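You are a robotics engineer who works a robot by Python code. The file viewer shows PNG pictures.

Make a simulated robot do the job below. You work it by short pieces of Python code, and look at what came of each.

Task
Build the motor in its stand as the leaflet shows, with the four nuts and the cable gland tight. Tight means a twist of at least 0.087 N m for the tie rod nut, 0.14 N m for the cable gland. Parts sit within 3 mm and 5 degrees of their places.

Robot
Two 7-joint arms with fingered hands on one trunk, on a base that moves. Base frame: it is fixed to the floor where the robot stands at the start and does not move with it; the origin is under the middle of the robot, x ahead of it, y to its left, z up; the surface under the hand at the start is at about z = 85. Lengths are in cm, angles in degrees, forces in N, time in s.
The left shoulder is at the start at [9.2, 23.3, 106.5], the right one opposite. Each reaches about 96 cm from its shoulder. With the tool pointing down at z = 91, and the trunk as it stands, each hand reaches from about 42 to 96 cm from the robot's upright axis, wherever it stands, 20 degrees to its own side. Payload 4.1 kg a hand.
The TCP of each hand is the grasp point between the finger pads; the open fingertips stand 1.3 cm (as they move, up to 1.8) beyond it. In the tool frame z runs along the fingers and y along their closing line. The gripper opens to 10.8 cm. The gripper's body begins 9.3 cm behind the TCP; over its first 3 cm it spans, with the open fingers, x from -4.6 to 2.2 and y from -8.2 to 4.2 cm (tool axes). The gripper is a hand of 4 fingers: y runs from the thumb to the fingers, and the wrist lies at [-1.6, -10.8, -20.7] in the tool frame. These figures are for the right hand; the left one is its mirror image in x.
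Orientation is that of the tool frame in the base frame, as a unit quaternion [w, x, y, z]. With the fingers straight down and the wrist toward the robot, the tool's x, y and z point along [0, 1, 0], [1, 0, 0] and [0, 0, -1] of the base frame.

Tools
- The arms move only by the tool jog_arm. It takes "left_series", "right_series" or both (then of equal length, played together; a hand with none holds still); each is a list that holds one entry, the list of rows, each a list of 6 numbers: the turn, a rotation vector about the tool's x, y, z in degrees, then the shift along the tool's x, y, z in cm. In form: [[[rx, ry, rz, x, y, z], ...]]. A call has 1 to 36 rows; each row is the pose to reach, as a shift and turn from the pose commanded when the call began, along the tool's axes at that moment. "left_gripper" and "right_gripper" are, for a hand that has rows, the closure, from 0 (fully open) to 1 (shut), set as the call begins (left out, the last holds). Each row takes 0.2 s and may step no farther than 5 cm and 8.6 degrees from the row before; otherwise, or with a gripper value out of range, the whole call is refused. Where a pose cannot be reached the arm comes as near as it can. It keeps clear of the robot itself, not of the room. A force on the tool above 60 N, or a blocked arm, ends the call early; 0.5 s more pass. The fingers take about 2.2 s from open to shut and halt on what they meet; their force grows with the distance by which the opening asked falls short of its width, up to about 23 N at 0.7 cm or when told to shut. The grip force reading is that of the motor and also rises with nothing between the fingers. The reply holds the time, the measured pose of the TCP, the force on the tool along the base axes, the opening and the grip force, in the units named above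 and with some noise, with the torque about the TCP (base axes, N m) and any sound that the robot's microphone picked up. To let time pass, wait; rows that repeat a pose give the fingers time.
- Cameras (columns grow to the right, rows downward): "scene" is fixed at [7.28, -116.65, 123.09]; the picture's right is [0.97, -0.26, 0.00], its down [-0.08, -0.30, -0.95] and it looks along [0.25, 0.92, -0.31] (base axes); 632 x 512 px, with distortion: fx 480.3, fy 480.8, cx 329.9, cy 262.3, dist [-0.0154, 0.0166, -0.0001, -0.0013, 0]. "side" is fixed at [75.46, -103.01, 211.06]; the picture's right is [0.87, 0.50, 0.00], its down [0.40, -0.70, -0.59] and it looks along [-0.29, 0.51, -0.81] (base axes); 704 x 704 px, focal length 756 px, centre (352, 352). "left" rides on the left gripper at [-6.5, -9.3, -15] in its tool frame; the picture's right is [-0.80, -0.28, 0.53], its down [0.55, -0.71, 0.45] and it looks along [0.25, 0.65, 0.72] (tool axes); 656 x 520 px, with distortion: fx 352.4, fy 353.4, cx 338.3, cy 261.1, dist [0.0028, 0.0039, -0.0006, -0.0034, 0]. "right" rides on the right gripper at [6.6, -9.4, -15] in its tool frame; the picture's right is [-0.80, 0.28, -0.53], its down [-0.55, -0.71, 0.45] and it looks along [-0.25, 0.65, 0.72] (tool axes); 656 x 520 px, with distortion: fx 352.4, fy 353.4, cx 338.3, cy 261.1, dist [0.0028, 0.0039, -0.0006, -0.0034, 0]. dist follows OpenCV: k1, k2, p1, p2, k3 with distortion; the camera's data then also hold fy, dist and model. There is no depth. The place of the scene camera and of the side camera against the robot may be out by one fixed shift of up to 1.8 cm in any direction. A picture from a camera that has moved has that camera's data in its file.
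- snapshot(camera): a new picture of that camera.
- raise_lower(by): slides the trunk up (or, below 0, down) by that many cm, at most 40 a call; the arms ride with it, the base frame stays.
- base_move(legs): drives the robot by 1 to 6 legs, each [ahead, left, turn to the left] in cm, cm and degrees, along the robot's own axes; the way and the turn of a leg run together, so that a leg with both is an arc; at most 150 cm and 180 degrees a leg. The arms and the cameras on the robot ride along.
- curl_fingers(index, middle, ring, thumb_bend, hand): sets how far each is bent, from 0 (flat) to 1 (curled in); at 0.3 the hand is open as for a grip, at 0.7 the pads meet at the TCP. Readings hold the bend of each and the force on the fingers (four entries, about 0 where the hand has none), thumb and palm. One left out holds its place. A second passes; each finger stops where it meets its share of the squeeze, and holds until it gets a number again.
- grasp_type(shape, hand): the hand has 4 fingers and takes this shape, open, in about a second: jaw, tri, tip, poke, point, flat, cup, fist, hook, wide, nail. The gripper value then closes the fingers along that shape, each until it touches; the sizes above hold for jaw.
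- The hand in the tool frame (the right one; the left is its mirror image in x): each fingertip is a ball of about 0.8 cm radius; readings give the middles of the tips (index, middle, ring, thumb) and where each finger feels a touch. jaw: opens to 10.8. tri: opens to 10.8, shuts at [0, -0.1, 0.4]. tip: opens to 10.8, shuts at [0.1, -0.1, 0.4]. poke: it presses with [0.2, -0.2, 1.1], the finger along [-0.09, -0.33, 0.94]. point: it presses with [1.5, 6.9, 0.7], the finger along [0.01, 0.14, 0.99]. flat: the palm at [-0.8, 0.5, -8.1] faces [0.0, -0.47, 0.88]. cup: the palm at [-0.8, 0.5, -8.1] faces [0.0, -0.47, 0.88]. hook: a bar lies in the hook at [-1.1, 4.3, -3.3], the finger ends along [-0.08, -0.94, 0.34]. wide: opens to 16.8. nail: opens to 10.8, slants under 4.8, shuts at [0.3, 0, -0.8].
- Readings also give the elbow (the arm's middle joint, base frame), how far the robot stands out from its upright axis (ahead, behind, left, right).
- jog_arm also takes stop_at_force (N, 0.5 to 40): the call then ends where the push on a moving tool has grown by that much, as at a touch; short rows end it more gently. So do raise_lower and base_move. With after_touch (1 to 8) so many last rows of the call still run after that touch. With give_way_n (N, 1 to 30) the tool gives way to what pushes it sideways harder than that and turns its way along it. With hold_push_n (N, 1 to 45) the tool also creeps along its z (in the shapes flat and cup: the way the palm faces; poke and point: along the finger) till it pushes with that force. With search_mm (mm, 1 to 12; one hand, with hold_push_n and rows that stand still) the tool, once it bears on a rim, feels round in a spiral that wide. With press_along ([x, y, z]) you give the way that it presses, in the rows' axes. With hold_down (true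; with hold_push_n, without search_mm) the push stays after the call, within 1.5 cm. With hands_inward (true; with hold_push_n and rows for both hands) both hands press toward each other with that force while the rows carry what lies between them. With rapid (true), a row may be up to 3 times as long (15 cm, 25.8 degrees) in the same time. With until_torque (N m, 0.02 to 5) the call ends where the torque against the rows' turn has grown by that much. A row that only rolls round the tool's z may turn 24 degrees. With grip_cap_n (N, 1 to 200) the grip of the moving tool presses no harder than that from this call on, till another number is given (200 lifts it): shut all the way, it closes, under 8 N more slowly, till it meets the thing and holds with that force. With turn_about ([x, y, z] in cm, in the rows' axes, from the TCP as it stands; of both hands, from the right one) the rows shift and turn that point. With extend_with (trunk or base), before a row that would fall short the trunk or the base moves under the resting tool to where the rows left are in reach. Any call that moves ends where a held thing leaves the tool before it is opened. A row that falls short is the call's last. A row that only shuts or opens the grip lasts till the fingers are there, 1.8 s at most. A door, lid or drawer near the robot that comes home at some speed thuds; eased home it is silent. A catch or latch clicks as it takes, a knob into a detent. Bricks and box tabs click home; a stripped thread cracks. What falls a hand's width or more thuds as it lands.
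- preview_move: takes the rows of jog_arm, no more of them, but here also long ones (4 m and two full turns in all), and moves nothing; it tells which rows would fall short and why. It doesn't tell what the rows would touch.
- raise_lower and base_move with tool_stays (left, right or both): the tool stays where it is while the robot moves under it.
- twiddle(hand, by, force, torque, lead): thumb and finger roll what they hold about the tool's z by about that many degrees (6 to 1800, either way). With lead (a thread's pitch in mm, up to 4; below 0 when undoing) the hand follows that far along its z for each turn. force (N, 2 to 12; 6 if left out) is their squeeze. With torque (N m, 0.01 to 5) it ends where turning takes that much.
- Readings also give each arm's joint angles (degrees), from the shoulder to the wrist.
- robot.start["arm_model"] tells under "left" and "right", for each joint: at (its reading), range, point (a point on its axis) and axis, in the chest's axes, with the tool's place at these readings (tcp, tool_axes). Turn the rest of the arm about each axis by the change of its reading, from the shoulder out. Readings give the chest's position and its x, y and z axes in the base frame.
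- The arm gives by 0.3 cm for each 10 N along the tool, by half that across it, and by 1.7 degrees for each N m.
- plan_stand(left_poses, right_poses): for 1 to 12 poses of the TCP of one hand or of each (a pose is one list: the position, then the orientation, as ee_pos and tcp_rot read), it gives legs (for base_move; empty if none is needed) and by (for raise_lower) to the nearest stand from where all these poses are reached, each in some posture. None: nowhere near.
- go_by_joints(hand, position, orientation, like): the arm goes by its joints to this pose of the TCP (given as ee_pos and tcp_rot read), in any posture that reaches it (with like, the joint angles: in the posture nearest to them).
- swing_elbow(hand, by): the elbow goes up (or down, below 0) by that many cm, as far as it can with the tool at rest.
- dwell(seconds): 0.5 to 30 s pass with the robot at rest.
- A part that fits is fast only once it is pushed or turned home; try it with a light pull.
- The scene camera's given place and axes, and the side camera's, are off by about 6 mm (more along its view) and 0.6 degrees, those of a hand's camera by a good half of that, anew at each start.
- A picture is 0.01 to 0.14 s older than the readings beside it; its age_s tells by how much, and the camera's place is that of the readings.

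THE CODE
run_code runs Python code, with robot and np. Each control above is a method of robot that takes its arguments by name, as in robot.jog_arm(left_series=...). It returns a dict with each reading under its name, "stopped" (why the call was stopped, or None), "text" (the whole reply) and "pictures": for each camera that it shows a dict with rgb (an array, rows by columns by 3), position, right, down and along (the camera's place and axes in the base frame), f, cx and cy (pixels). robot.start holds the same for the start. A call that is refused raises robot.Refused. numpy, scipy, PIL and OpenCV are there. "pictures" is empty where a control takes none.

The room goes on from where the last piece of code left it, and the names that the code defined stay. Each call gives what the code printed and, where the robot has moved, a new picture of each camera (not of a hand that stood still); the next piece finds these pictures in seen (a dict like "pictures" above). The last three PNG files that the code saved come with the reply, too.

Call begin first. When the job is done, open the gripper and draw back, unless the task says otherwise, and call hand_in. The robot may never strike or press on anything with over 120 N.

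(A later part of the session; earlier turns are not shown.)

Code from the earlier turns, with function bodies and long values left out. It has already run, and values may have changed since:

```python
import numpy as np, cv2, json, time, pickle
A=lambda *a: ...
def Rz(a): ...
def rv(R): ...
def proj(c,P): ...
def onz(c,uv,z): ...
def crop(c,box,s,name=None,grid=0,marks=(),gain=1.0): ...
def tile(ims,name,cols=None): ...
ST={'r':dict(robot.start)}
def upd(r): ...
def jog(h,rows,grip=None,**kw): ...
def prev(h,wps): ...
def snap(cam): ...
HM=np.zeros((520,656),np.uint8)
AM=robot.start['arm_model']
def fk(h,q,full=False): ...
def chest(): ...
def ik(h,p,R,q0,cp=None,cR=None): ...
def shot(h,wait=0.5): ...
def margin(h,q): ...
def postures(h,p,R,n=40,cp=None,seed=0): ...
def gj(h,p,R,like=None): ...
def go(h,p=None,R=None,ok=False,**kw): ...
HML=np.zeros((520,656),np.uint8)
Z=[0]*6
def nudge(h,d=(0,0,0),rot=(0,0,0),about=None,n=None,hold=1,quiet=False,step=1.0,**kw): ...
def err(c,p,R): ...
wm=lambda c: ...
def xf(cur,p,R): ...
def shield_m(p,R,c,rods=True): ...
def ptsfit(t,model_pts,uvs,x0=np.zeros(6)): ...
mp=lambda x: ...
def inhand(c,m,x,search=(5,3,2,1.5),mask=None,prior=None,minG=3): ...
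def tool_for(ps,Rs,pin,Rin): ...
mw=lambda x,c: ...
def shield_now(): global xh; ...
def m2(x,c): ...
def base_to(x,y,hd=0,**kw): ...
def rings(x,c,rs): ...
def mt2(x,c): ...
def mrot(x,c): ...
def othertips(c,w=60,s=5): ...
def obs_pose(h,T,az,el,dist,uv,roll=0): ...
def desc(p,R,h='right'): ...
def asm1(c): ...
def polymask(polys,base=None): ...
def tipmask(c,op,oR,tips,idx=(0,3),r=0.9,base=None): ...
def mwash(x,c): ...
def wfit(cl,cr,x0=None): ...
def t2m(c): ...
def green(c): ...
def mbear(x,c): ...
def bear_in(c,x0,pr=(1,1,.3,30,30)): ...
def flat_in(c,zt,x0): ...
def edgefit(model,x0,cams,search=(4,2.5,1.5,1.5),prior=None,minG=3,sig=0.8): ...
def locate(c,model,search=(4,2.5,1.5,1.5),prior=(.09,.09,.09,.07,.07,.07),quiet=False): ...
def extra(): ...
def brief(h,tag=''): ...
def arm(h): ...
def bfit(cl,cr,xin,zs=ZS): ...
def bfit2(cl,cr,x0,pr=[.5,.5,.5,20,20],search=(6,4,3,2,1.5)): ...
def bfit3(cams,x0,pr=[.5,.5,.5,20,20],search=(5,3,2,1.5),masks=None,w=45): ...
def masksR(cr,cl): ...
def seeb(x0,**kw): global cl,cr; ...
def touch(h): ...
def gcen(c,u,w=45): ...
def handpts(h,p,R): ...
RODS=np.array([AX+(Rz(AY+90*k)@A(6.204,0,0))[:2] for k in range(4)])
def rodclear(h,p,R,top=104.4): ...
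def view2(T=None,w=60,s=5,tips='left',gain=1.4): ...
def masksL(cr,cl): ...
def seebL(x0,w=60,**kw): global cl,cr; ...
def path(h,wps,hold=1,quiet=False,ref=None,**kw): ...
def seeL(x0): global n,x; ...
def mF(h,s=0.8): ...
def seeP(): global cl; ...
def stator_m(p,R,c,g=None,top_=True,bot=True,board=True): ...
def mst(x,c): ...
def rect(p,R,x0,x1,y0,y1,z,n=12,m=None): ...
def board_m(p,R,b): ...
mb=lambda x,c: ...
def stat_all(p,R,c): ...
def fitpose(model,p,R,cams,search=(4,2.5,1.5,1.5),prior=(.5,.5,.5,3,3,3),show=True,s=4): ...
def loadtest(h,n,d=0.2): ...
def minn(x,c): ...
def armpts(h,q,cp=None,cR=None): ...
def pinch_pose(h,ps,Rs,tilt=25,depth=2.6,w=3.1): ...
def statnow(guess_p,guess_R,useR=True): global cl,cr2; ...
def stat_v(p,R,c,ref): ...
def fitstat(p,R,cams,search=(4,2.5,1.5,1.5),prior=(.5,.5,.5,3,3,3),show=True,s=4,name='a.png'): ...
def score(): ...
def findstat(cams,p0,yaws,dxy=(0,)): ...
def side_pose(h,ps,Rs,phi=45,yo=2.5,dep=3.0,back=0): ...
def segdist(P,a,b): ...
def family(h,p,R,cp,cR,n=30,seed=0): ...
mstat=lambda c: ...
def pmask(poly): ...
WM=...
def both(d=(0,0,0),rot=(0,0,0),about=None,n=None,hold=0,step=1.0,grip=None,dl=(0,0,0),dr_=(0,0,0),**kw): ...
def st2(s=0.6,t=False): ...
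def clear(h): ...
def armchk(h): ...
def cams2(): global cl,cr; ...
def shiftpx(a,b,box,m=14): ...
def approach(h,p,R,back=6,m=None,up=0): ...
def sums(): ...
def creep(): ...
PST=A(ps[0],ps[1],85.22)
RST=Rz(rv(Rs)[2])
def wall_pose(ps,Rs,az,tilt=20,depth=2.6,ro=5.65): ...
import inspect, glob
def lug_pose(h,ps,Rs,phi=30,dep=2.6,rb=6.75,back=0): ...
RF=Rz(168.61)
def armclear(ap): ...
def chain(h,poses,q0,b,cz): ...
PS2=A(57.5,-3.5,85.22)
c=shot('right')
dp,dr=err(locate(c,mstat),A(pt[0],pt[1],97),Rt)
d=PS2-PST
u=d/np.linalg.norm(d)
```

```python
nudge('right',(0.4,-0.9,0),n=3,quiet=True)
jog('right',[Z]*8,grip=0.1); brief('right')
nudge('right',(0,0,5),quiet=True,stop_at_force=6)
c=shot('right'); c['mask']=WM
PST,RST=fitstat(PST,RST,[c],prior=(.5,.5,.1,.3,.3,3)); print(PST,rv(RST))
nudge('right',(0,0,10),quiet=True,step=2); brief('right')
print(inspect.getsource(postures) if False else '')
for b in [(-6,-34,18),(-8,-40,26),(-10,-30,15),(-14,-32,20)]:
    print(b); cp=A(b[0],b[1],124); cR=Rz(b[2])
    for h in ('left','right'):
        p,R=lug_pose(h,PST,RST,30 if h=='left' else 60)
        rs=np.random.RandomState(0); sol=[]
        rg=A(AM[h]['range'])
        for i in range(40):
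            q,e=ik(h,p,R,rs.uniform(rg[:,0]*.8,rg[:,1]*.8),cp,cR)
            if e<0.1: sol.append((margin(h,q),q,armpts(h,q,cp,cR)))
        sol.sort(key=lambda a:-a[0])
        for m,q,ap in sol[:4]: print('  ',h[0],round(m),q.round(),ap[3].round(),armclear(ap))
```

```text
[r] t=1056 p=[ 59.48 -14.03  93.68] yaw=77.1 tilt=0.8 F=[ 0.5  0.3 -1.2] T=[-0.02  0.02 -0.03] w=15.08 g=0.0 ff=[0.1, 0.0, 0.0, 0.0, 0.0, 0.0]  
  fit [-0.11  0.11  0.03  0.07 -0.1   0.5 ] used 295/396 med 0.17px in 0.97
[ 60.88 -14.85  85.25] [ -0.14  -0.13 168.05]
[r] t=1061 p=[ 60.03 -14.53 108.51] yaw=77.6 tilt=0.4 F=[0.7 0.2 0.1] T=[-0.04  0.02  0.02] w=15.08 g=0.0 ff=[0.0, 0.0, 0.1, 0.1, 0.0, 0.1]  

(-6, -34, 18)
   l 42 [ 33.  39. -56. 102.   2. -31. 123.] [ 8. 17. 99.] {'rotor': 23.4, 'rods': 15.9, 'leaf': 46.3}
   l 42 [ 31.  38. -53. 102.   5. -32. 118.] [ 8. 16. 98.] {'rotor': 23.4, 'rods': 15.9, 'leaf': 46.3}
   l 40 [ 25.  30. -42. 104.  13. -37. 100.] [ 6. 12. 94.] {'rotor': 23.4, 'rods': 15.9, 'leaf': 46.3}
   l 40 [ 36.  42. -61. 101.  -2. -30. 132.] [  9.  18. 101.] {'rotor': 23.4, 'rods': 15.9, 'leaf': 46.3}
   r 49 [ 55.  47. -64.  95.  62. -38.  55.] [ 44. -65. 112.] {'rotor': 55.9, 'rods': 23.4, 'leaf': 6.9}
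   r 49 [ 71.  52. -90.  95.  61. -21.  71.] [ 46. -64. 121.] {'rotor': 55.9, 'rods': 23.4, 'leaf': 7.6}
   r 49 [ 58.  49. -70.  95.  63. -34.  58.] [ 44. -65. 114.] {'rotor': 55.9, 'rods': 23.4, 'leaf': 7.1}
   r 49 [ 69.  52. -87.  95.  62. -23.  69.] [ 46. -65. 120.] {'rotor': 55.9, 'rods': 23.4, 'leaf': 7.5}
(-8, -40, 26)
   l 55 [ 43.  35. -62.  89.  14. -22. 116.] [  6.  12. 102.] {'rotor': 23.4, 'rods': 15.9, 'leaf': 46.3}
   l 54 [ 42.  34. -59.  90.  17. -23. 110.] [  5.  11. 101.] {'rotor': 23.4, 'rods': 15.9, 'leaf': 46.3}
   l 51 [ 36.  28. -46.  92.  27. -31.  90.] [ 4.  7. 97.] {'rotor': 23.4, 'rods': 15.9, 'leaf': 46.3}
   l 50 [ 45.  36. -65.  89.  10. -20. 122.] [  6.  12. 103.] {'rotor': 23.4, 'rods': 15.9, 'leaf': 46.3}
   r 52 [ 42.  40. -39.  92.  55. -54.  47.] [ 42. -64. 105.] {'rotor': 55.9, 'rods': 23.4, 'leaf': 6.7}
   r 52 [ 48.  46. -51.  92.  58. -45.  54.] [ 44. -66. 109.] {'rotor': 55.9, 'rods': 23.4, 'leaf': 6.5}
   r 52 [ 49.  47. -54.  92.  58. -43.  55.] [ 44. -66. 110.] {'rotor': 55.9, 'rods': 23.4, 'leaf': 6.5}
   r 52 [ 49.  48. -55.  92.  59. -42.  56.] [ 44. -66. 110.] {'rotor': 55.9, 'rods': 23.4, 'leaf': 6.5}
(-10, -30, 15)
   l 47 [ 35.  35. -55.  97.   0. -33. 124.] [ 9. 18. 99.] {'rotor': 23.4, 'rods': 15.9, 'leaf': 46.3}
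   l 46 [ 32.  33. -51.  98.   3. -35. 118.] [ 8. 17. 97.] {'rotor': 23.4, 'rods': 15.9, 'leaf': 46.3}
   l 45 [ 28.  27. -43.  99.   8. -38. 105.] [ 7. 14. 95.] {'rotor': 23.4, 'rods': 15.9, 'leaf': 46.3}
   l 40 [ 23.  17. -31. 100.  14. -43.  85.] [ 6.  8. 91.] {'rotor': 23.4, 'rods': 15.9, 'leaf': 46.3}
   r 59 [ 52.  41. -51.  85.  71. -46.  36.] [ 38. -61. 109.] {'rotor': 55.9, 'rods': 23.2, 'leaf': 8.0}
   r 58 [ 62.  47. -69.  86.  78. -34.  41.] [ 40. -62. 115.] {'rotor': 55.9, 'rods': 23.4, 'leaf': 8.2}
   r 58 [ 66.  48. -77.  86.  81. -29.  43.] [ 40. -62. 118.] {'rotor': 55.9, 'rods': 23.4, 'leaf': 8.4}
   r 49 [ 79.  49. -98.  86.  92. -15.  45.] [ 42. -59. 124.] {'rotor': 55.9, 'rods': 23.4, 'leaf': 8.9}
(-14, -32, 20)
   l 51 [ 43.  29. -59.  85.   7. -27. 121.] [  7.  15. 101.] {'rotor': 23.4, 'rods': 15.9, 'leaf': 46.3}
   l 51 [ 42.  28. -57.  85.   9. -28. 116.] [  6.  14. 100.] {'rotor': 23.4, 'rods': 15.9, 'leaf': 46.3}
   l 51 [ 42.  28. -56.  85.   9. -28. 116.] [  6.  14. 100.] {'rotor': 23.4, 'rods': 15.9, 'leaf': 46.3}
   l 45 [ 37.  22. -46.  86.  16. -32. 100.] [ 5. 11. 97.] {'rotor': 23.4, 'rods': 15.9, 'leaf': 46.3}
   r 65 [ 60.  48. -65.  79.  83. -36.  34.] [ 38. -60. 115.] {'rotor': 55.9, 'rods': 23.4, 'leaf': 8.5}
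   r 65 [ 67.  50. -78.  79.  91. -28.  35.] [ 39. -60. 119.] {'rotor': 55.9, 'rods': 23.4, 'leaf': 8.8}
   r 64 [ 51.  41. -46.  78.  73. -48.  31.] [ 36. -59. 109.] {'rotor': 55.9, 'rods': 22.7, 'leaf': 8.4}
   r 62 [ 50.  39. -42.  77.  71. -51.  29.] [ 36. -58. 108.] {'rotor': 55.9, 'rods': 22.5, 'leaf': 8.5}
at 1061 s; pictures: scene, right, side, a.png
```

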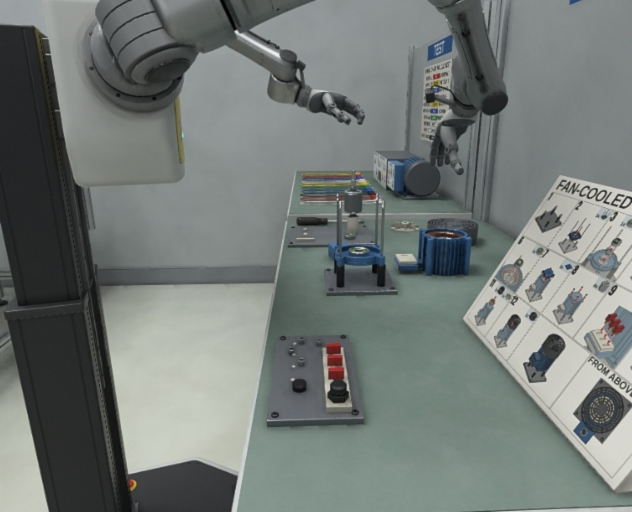

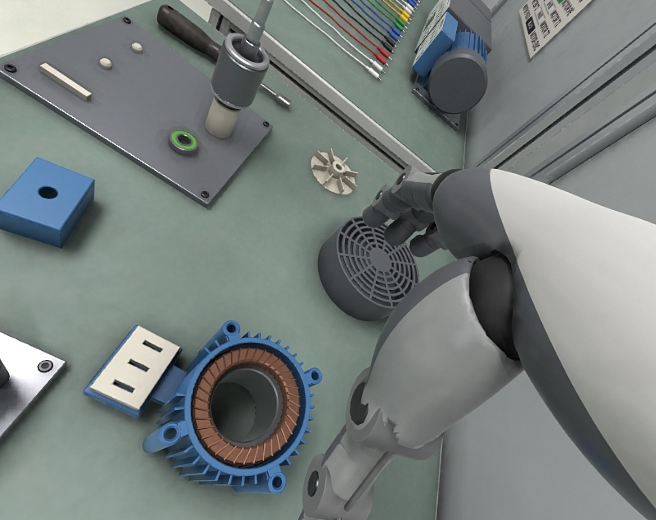

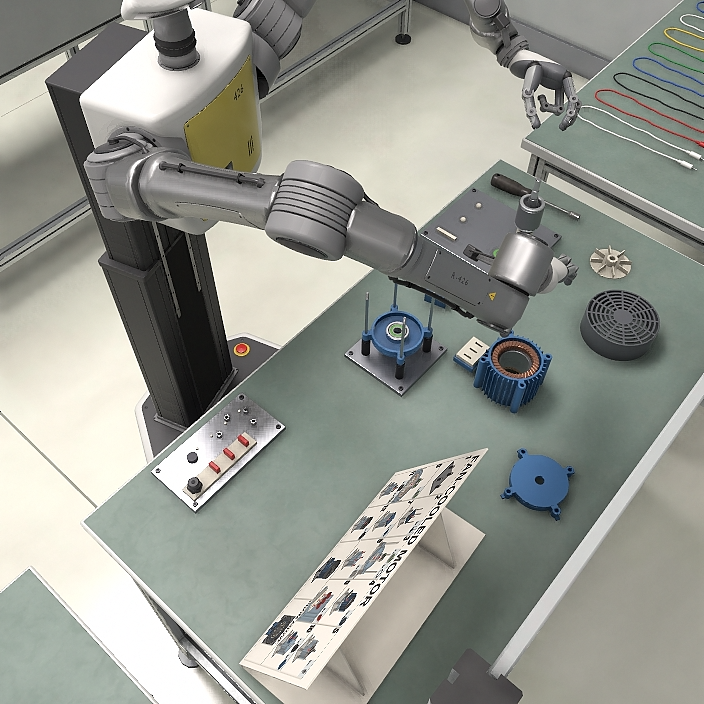

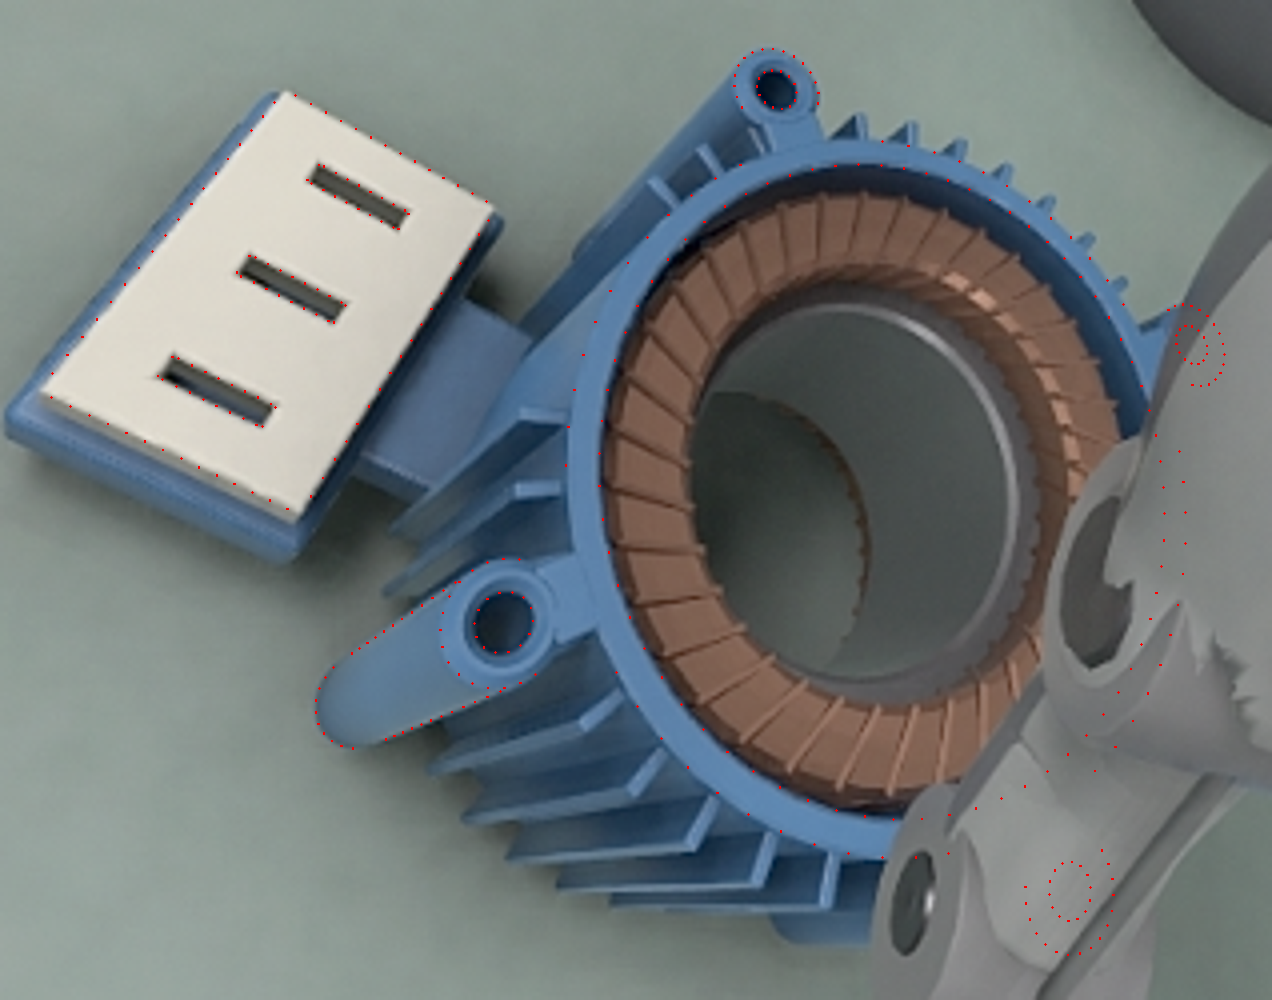

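```python
PST[2]=85.22; RST=Rz(168.05)
nudge('right',(0,0,6),quiet=True,step=2)
for h in ('left','right'): upd(robot.grasp_type(shape='tip',hand=h))
base_to(-11,-30,18)
pR,RR=lug_pose('right',PST,RST,65,rb=6.5); pL,RL=lug_pose('left',PST,RST,30,rb=6.5)
go('right',pR+A(0,0,26),RR,grip=0.68,quiet=True); armchk('right')
go('left',A(50,10,118),RL,grip=0.68,quiet=True,ok=True); armchk('left')
upd(robot.swing_elbow(hand='left',by=-30)); armchk('left'); print(extra())
```

```text
base [-9.62, -30.45, 18.2] None 
   right q [ 118.   54. -142.   90.   14.   16.  144.] elbow [ 39. -56. 151.] wrist [ 61. -35. 136.] {'rotor': 61.1, 'rods': 35.5, 'leaf': 25.5}
   left q [ 118.   71. -131.  116.  158.   18.   30.] elbow [  6.  26. 150.] wrist [ 30.  20. 127.] {'rotor': 24.6, 'rods': 38.7, 'leaf': 72.8}
   left q [ 115.   73. -127.  114.  165.   16.   22.] elbow [  5.  27. 149.] wrist [ 30.  20. 127.] {'rotor': 24.6, 'rods': 38.6, 'leaf': 72.7}
left hand out of reach, approached as far as the arm can: row 1
at 1071 s; pictures: scene, right, left, side
```

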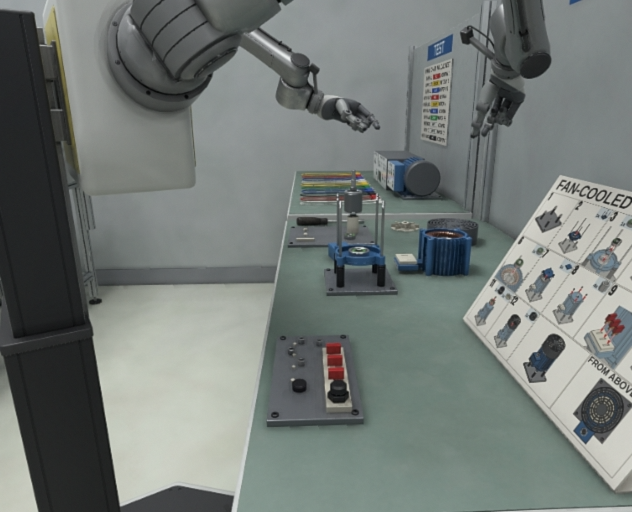

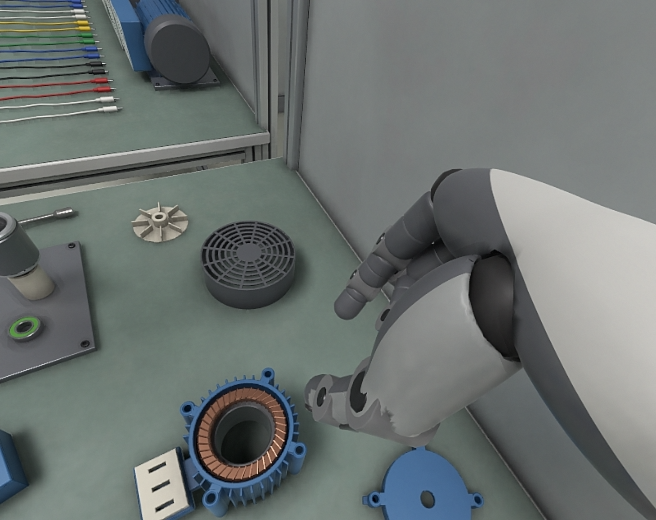

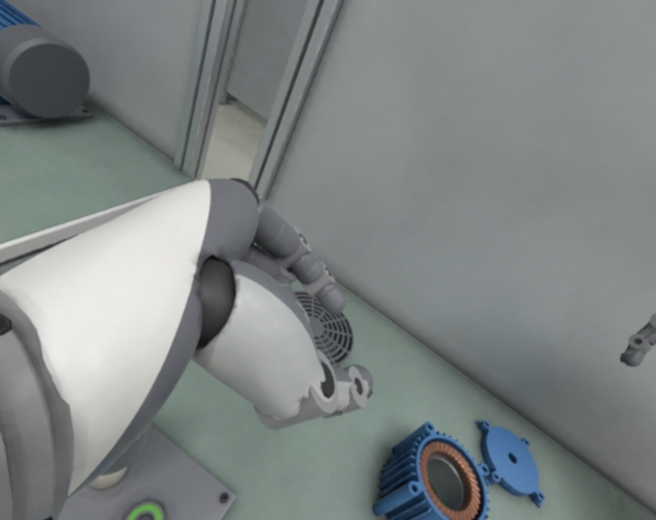

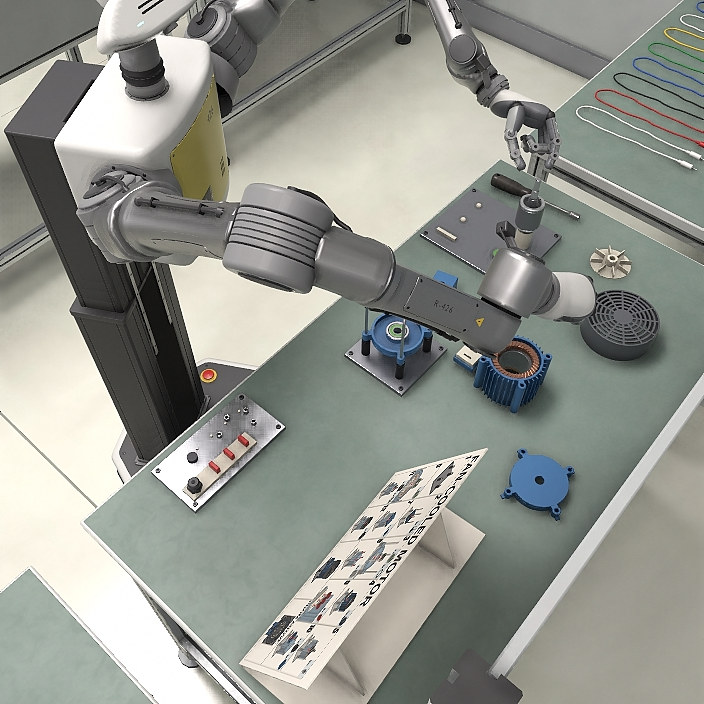

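```python
go('left',A(48,10,124),RL,quiet=True,ok=True)
gj('left',A(48,8,124),RL,like=[55,55,-60,110,0,-30,120]); armchk('left'); brief('left')
upd(robot.swing_elbow(hand='right',by=-12)); armchk('right'); print(extra())
```

```text
[l] t=1076 p=[ 48.06   7.94 123.93] yaw=33.0 tilt=60.1 F=[0.5 0.1 0.3] T=[ 0.   -0.01  0.04] w=3.69 g=0.0 ff=[0.1, 0.0, 0.0, 0.1, 0.0, 0.1]  
  q [67.3, 83.3, -72.4, 123.9, 32.5, -23.4, 135.3] elbow [-2.27, 32.71, 134.64]
   left q [ 67.  83. -72. 124.  32. -23. 135.] elbow [ -2.  33. 134.] wrist [ 28.  18. 133.] {'rotor': 31.0, 'rods': 40.7, 'leaf': 73.8}
[l] t=1076 p=[ 48.06   7.94 123.93] yaw=33.0 tilt=60.1 F=[0.5 0.1 0.3] T=[ 0.   -0.01  0.04] w=3.69 g=0.0 ff=[0.1, 0.0, 0.0, 0.1, 0.0, 0.1]  
   right q [ 111.   58. -129.   84.  -18.   21.  170.] elbow [ 40. -59. 148.] wrist [ 61. -35. 136.] {'rotor': 60.9, 'rods': 35.4, 'leaf': 25.7}
right hand out of reach, approached as far as the arm can: row 1
at 1077 s; pictures: scene, left, side
```

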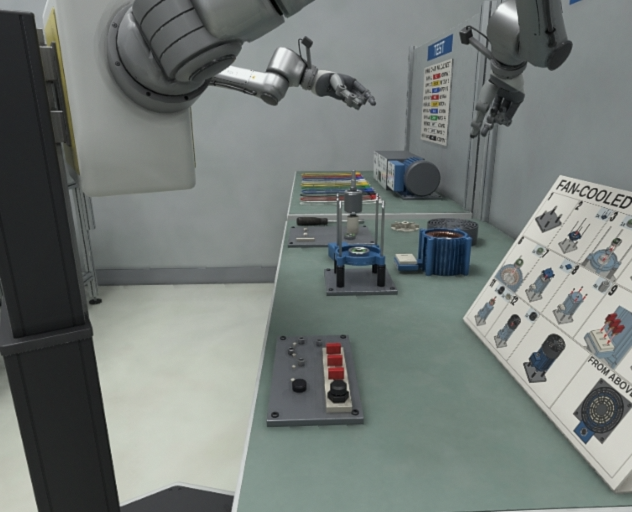

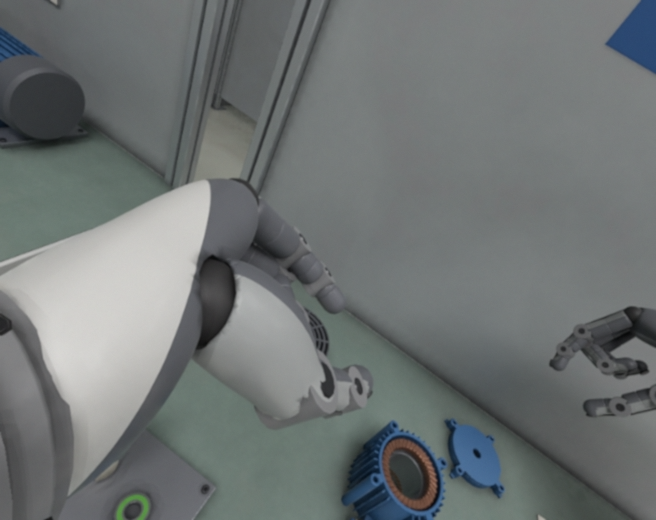

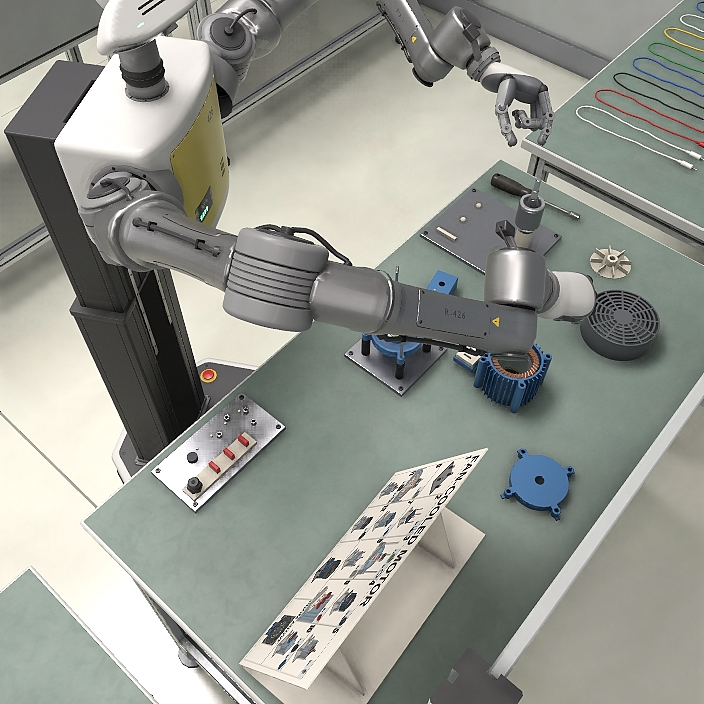

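```python
go('right',A(58,-20,122),RR,quiet=True,ok=True)
gj('right',A(58,-20,122),RR,like=[85,65,-85,95,85,-30,45]); armchk('right')
upd(robot.raise_lower(by=-7)); print(ST['r']['chest position'],ST['r']['trunk travel left (down, up)'])
# left hand down to its approach pose
pa=pL-RL[:,2]*6
print(prev('left',[(pa+A(0,0,8),RL),(pa,RL),(pL,RL)]))
print(prev('right',[(pR+A(0,0,12),RR),(pR,RR)]))
go('left',pa+A(0,0,8),RL,quiet=True); armchk('left'); brief('left')
```

```text
[r] t=1080 p=[ 58.08 -20.02 121.95] yaw=33.0 tilt=24.9 F=[-0.9  0.2 -0.7] T=[-0.01  0.    0.04] w=3.27 g=0.0 ff=[0.0, 0.0, 0.0, 0.0, 0.0, 0.0]  
  q [85.2, 66.4, -71.3, 112.6, 82.3, -49.2, 64.5] elbow [40.17, -66.27, 137.95]
   right q [ 85.  66. -71. 113.  82. -49.  64.] elbow [ 40. -66. 138.] wrist [ 54. -34. 140.] {'rotor': 61.3, 'rods': 35.5, 'leaf': 30.7}
[-9.16, -29.95, 122.3] [-72.8, 21.2]
every row is in reach
left fingertips at the last pose, as now bent (base frame): [[59.5, -8.0, 91.4], [54.2, -5.2, 93.2], [53.0, -4.1, 92.1], [55.1, -10.6, 91.2]]
every row is in reach
right fingertips at the last pose, as now bent (base frame): [[66.4, -18.8, 91.2], [65.7, -23.0, 95.8], [66.5, -24.9, 95.9], [62.3, -21.8, 91.2]]
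   left q [ 54.  54. -70. 114.   6. -38. 143.] elbow [  9.  28. 112.] wrist [ 35.   5. 112.] {'rotor': 20.5, 'rods': 19.3, 'leaf': 53.7}
[l] t=1084 p=[ 54.24  -4.88 102.47] yaw=33.2 tilt=60.0 F=[-0.7 -0.4  0. ] T=[-0.03 -0.01 -0.01] w=3.69 g=0.1 ff=[0.0, 0.1, 0.0, 0.0, 0.0, 0.0]
at 1084 s; pictures: scene, right, left, side
```

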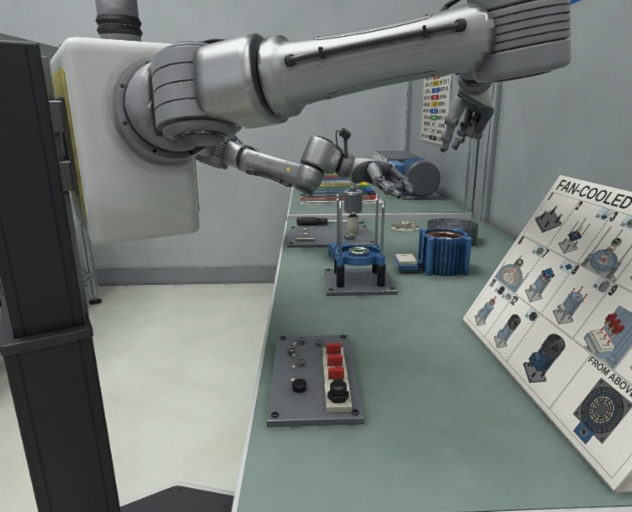

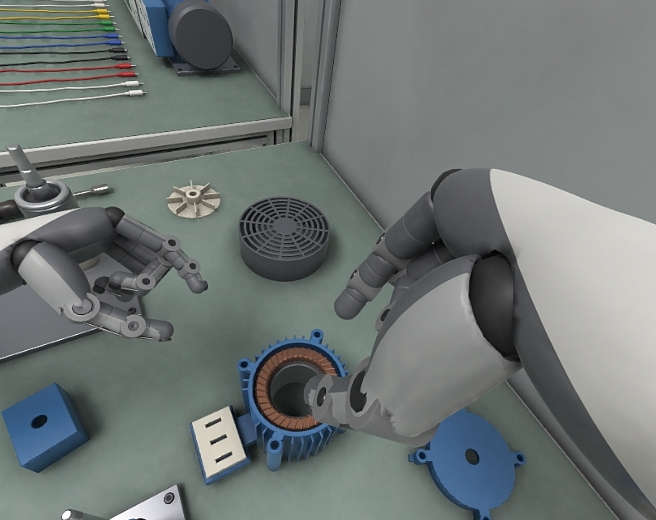

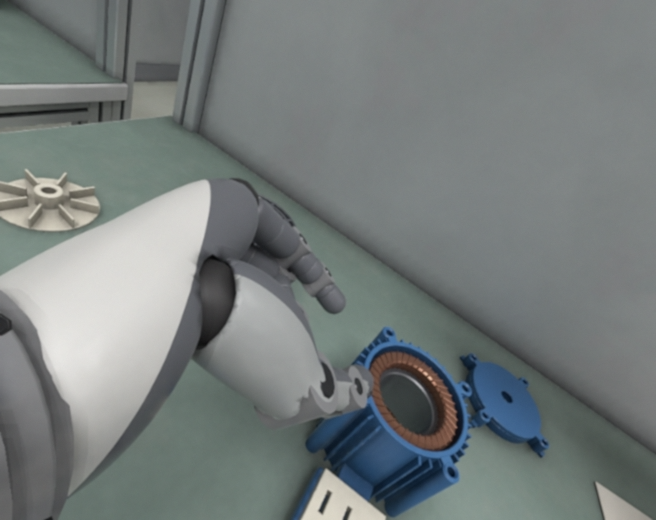

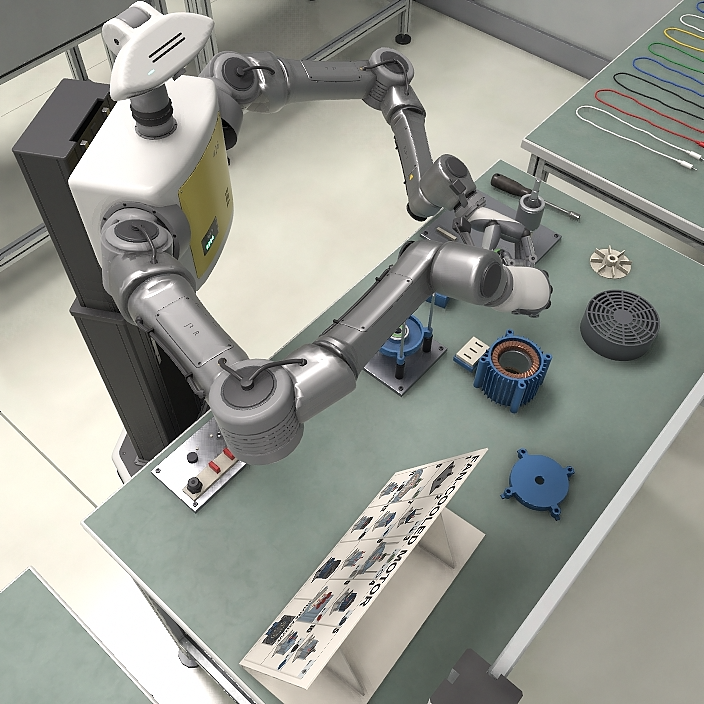

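```python
cs=seen['scene']; cd=seen['side']
apl=armpts('left',A(ST['r']['left_joint angles'])); apr=armpts('right',A(ST['r']['right_joint angles']))
print(apl.round(1))
tile([crop(cs,(240,110,460,290),3,marks=[proj(cs,p) for p in apl]),crop(cd,(350,130,570,330),3,marks=[proj(cd,p) for p in list(apl)+list(apr)])],'a.png')
go('left',pa,RL,quiet=True,stop_at_force=5); armchk('left')
c=shot('left'); c['mask']=HML; dp,dr=err(locate(c,mstat),pa,RL); print(dp,dr); print(ST['r']['left_fingertips'])
```

```text
[[ -7.9 -11.9 122. ]
 [ -8.4  -4.6 122.8]
 [ -3.8   5.4 119.7]
 [  9.4  27.5 111.6]
 [ 18.   21.3 109. ]
 [ 34.7   5.  111.5]
 [ 39.5   3.7 109.4]
 [ 54.   -4.7 102.7]]
   left q [ 45.  49. -68. 106.  -2. -32. 143.] elbow [  8.  25. 106.] wrist [ 35.   5. 104.] {'rotor': 20.1, 'rods': 18.8, 'leaf': 51.8}
  locate l [ 0.01 -0.12  0.1   0.11  0.08  0.06] used 354/430 med 0.36px in 0.66
[ 0.07 -0.09 -0.01] [-0.19 -0.24  0.02]
[[-0.12, 2.54, 0.44], [0.95, -0.38, -5.14], [2.69, -0.75, -5.99], [0.12, -2.57, 0.32]]
at 1088 s; pictures: scene, left, side, a.png
```

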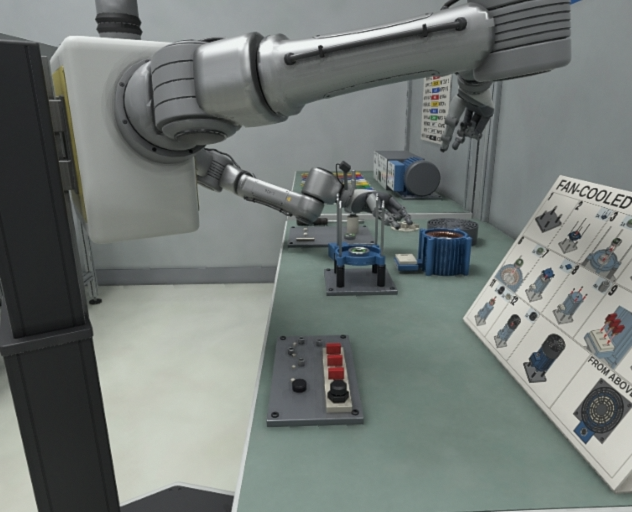

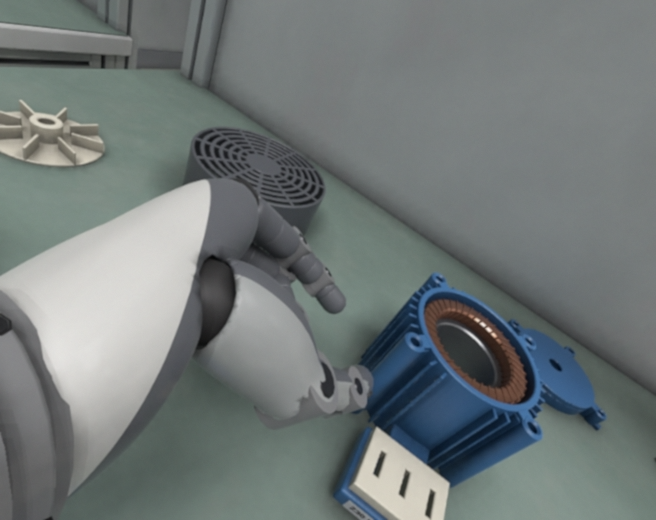

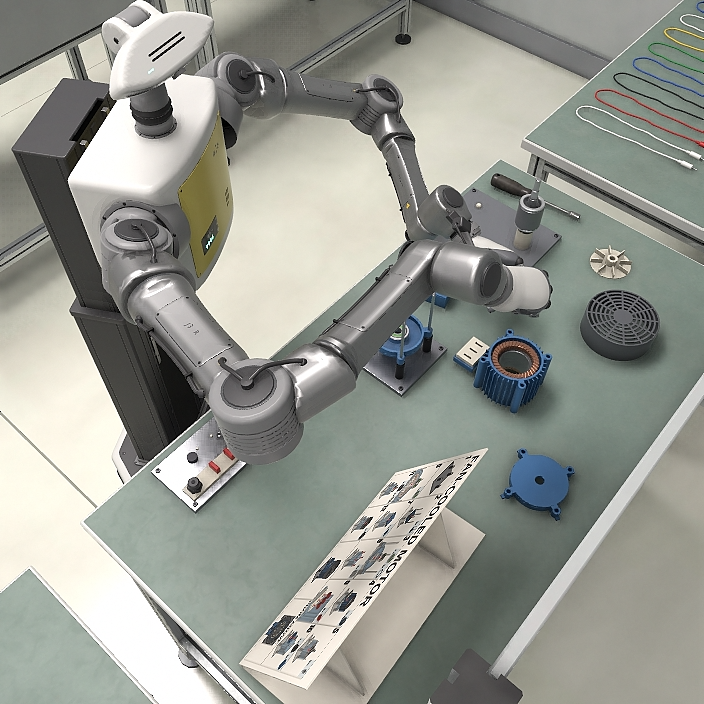

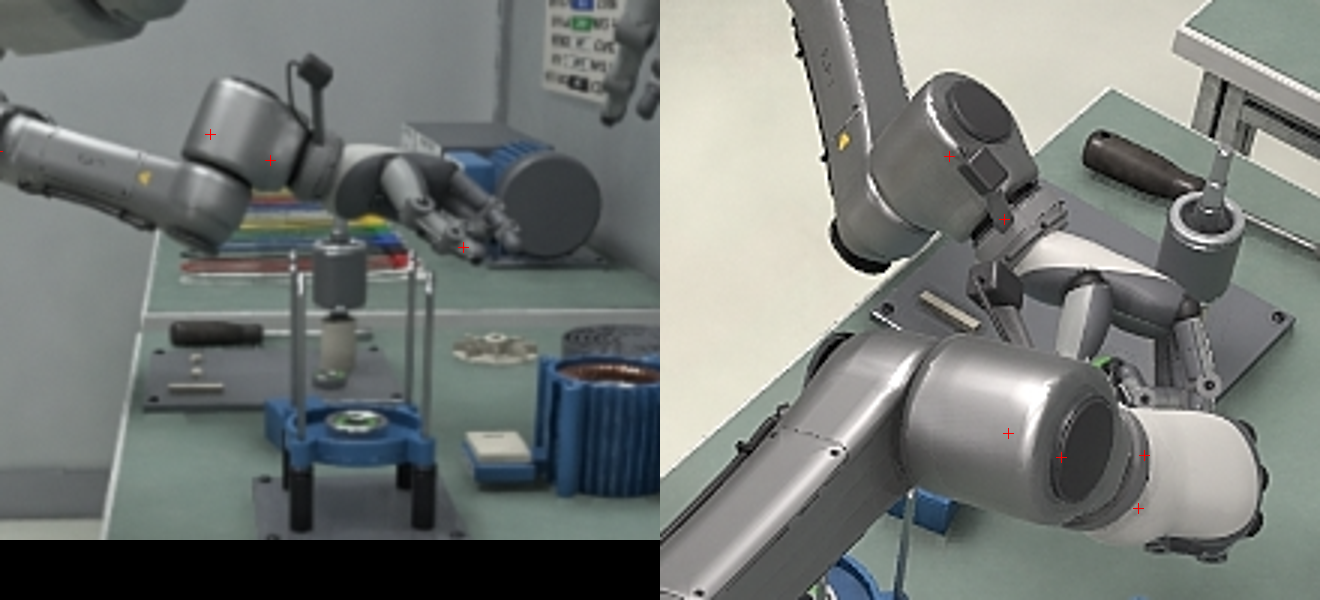

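```python
def armsph(h,q,cp=None,cR=None):
    if cp is None: cp,cR=chest()
    P,T_,pts,axs=fk(h,q,True); ap=np.array([cR@a+cp for a in pts]+[cR@P+cp]); a6=cR@axs[5]*SG6[h]; a4=cR@axs[3]
    S=[]
    for t in np.linspace(-2,7.0,5): S.append(np.r_[ap[5]+a6*t,4.3])
    for t in np.linspace(0,1,7): S.append(np.r_[(ap[4]+(ap[5]-ap[4])*0.15+a6*3)*(1-t)+(ap[5]+a6*6.8)*t,3.8])
    for t in np.linspace(0,1,4): S.append(np.r_[ap[3]*(1-t)+(ap[4]+(ap[5]-ap[4])*0.15)*t,5.5])
    for t in (-4,4): S.append(np.r_[ap[3]+a4*t,6.3])
    S.append(np.r_[ap[6],4.3]); return np.array(S)
SG6={'left':1,'right':1}
for h in ('left','right'):
    q=A(ST['r'][h+'_joint angles']); print(h,chest()[1]@fk(h,q,True)[3][5])
cs=snap('scene'); cd=snap('side')
def ring_(c,s):
    v=s[:3]-c['position']; v/=np.linalg.norm(v); a=np.cross(v,[0,0,1.]); a/=np.linalg.norm(a); b_=np.cross(v,a); t=np.linspace(0,6.28,24)
    return proj(c,s[:3]+s[3]*(np.outer(np.cos(t),a)+np.outer(np.sin(t),b_)))
a6={h:chest()[1]@fk(h,A(ST['r'][h+'_joint angles']),True)[3][5] for h in SG6}
SG6['left']=-np.sign(a6['left'][2]); SG6['right']=-np.sign(a6['right'][0]); print(SG6)
Sl=armsph('left',A(ST['r']['left_joint angles'])); Sr=armsph('right',A(ST['r']['right_joint angles']))
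tile([crop(cs,(170,110,420,290),3,marks=[ring_(cs,s) for s in Sl]),crop(cd,(190,40,570,480),1.7,marks=[ring_(cd,s) for s in list(Sl)+list(Sr)])],'a.png')
```

```text
left [-0.45 -0.19 -0.87]
right [ 0.94 -0.13  0.31]
{'left': np.float64(1.0), 'right': np.float64(-1.0)}
at 1088 s; pictures: a.png
```

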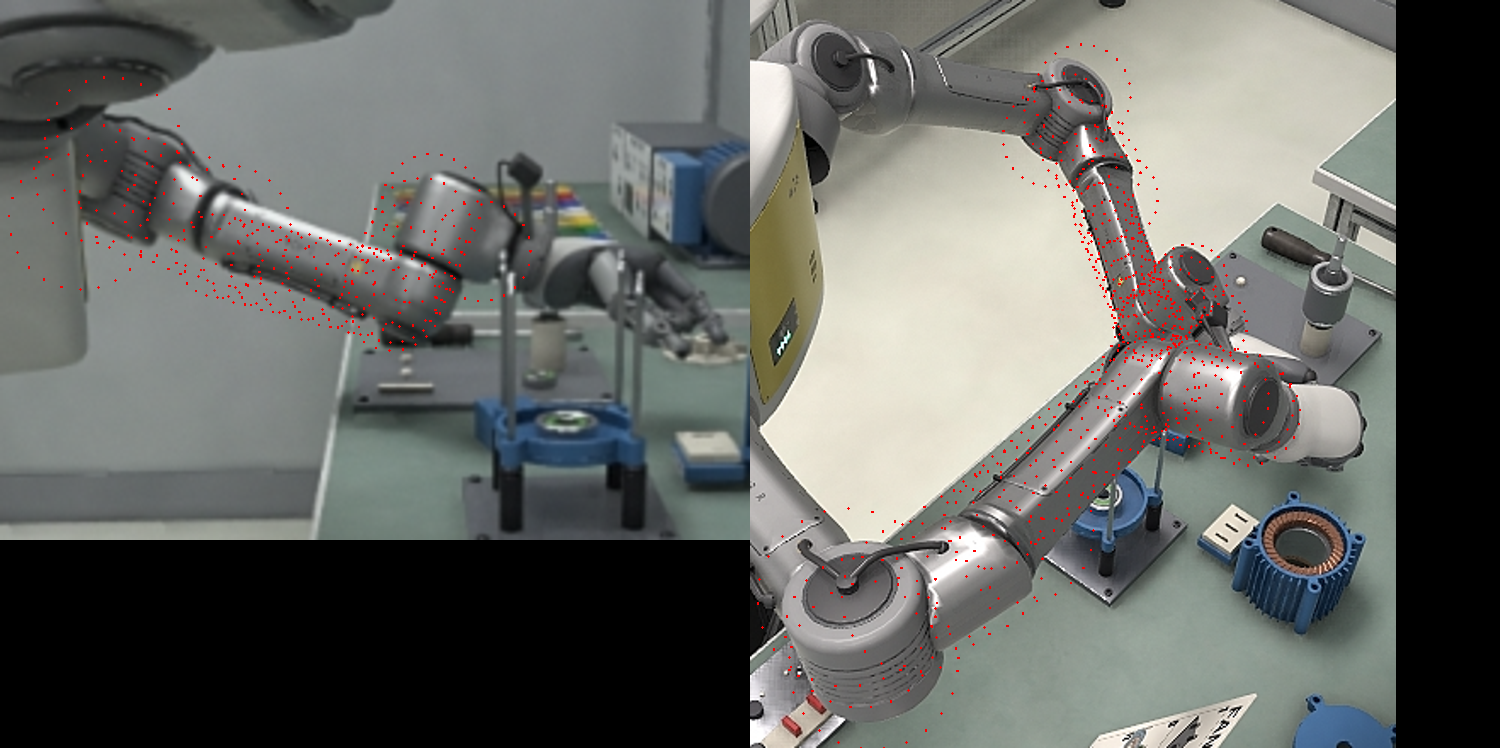

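```python
def grid3(o,a,b_,n,m): return np.array([A(o)+A(a)*i/(n-1)+A(b_)*j/(m-1) for i in range(n) for j in range(m)])
OB={'rotor':np.array([[49.05,21.23,z] for z in np.arange(86,105,1.)]+[[49.05+2.7*np.cos(t),21.23+2.7*np.sin(t),98.8] for t in np.arange(0,6.28,.8)]),
    'rods':np.array([[r_[0],r_[1],z] for r_ in RODS for z in np.arange(92,104.4,1.)]),
    'leaf':grid3((50.9,-44.2,85.1),(15.3,-2.8,27),(-5.6,-41.6,0),14,18),
    'lid':grid3((42,-4.1,89.1),(-0.2,6.3,0),(-6.5,0,0),4,4)}
def sclear(h,q=None,cp=None,cR=None):
    S=armsph(h,A(ST['r'][h+'_joint angles']) if q is None else q,cp,cR)
    d={k:float(round((np.linalg.norm(S[:,None,:3]-v[None],axis=2)-S[:,3:4]).min(),1)) for k,v in OB.items()}
    on=(S[:,0]-0.2*S[:,1]>22.7-S[:,3]); d['bench']=float(round((S[on,2]-S[on,3]).min()-85.1,1)) if on.any() else 99
    return d
def sprev(h,p,R):
    q,e=ik(h,p,R,A(ST['r'][h+'_joint angles'])); print('  ',h,'q',q.round(),'e%.2f'%e,sclear(h,q))
pL,RL=lug_pose('left',PST,RST,38,rb=6.6); pR,RR=lug_pose('right',PST,RST,60,rb=6.6)
sprev('left',pL,RL); sprev('right',pR,RR)
for ph in (30,35,40):
    print(ph); sprev('left',*lug_pose('left',PS2,RF,ph)); sprev('right',*lug_pose('right',PS2,RF,ph))
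def lugappr(h,p,R,back=4,m=None):
    pa=p-R[:,2]*back
    go(h,pa,R,quiet=True,stop_at_force=5)
    c=shot(h); c['mask']=HML if h=='left' else HM; dp,dr=err(locate(c,mstat),pa,R); print('  corr',dp,dr); nudge(h,dp,dr,quiet=True)
    print(sclear(h))
    nudge(h,R[:,2]*back,step=0.5,stop_at_force=4); touch(h); print(sclear(h))
lugappr('left',pL,RL)
go('right',pR+A(0,0,12),RR,quiet=True); print(sclear('right'))
```

```text
left q [ 53.  42. -76. 100.   3. -40. 139.] e0.00 {'rotor': 16.8, 'rods': 8.5, 'leaf': 41.3, 'lid': 3.8, 'bench': 7.7}
   right q [ 67.  54. -79.  92.  77. -27.  51.] e0.00 {'rotor': 49.2, 'rods': 12.8, 'leaf': 5.4, 'lid': 33.6, 'bench': 15.6}
30
   left q [ 40.  53. -65.  99.  -4. -21. 143.] e0.00 {'rotor': 7.6, 'rods': 20.8, 'leaf': 53.3, 'lid': 6.5, 'bench': 5.0}
   right q [ 57.  39. -60.  78. 112. -27.  23.] e0.00 {'rotor': 42.4, 'rods': 12.8, 'leaf': 5.0, 'lid': 27.6, 'bench': 8.9}
35
   left q [ 45.  55. -70. 101.   0. -25. 140.] e0.00 {'rotor': 7.7, 'rods': 20.2, 'leaf': 53.0, 'lid': 7.0, 'bench': 6.7}
   right q [ 61.  42. -68.  81. 107. -22.  30.] e0.00 {'rotor': 41.8, 'rods': 11.5, 'leaf': 5.8, 'lid': 27.4, 'bench': 10.2}
40
   left q [ 50.  56. -76. 104.   5. -30. 137.] e0.00 {'rotor': 8.1, 'rods': 19.5, 'leaf': 52.6, 'lid': 7.6, 'bench': 8.5}
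   right q [ 66.  43. -75.  83.  99. -19.  40.] e0.00 {'rotor': 41.0, 'rods': 10.1, 'leaf': 6.7, 'lid': 27.1, 'bench': 11.4}
  locate l [ 0.03 -0.13  0.06  0.05  0.08  0.09] used 347/430 med 0.33px in 0.70
  corr [0.1  0.09 0.14] [ 0.23 -0.13 -0.01]
{'rotor': 15.1, 'rods': 11.3, 'leaf': 44.9, 'lid': 6.7, 'bench': 10.4}
[l] t=1092 p=[57.27 -9.1  91.65] yaw=33.1 tilt=51.7 F=[ 0.  -0.3  0.4] T=[-0.02 -0.03  0.  ] w=3.69 g=0.1 ff=[0.0, 0.0, 0.0, 0.0, 0.0, 0.1]  
  touch [] tips [[-0.12, 2.54, 0.44], [0.12, -2.57, 0.32]]
{'rotor': 16.9, 'rods': 8.3, 'leaf': 41.3, 'lid': 4.1, 'bench': 8.0}
{'rotor': 51.7, 'rods': 18.9, 'leaf': 9.8, 'lid': 40.9, 'bench': 28.0}
at 1094 s; pictures: scene, right, left, side
```

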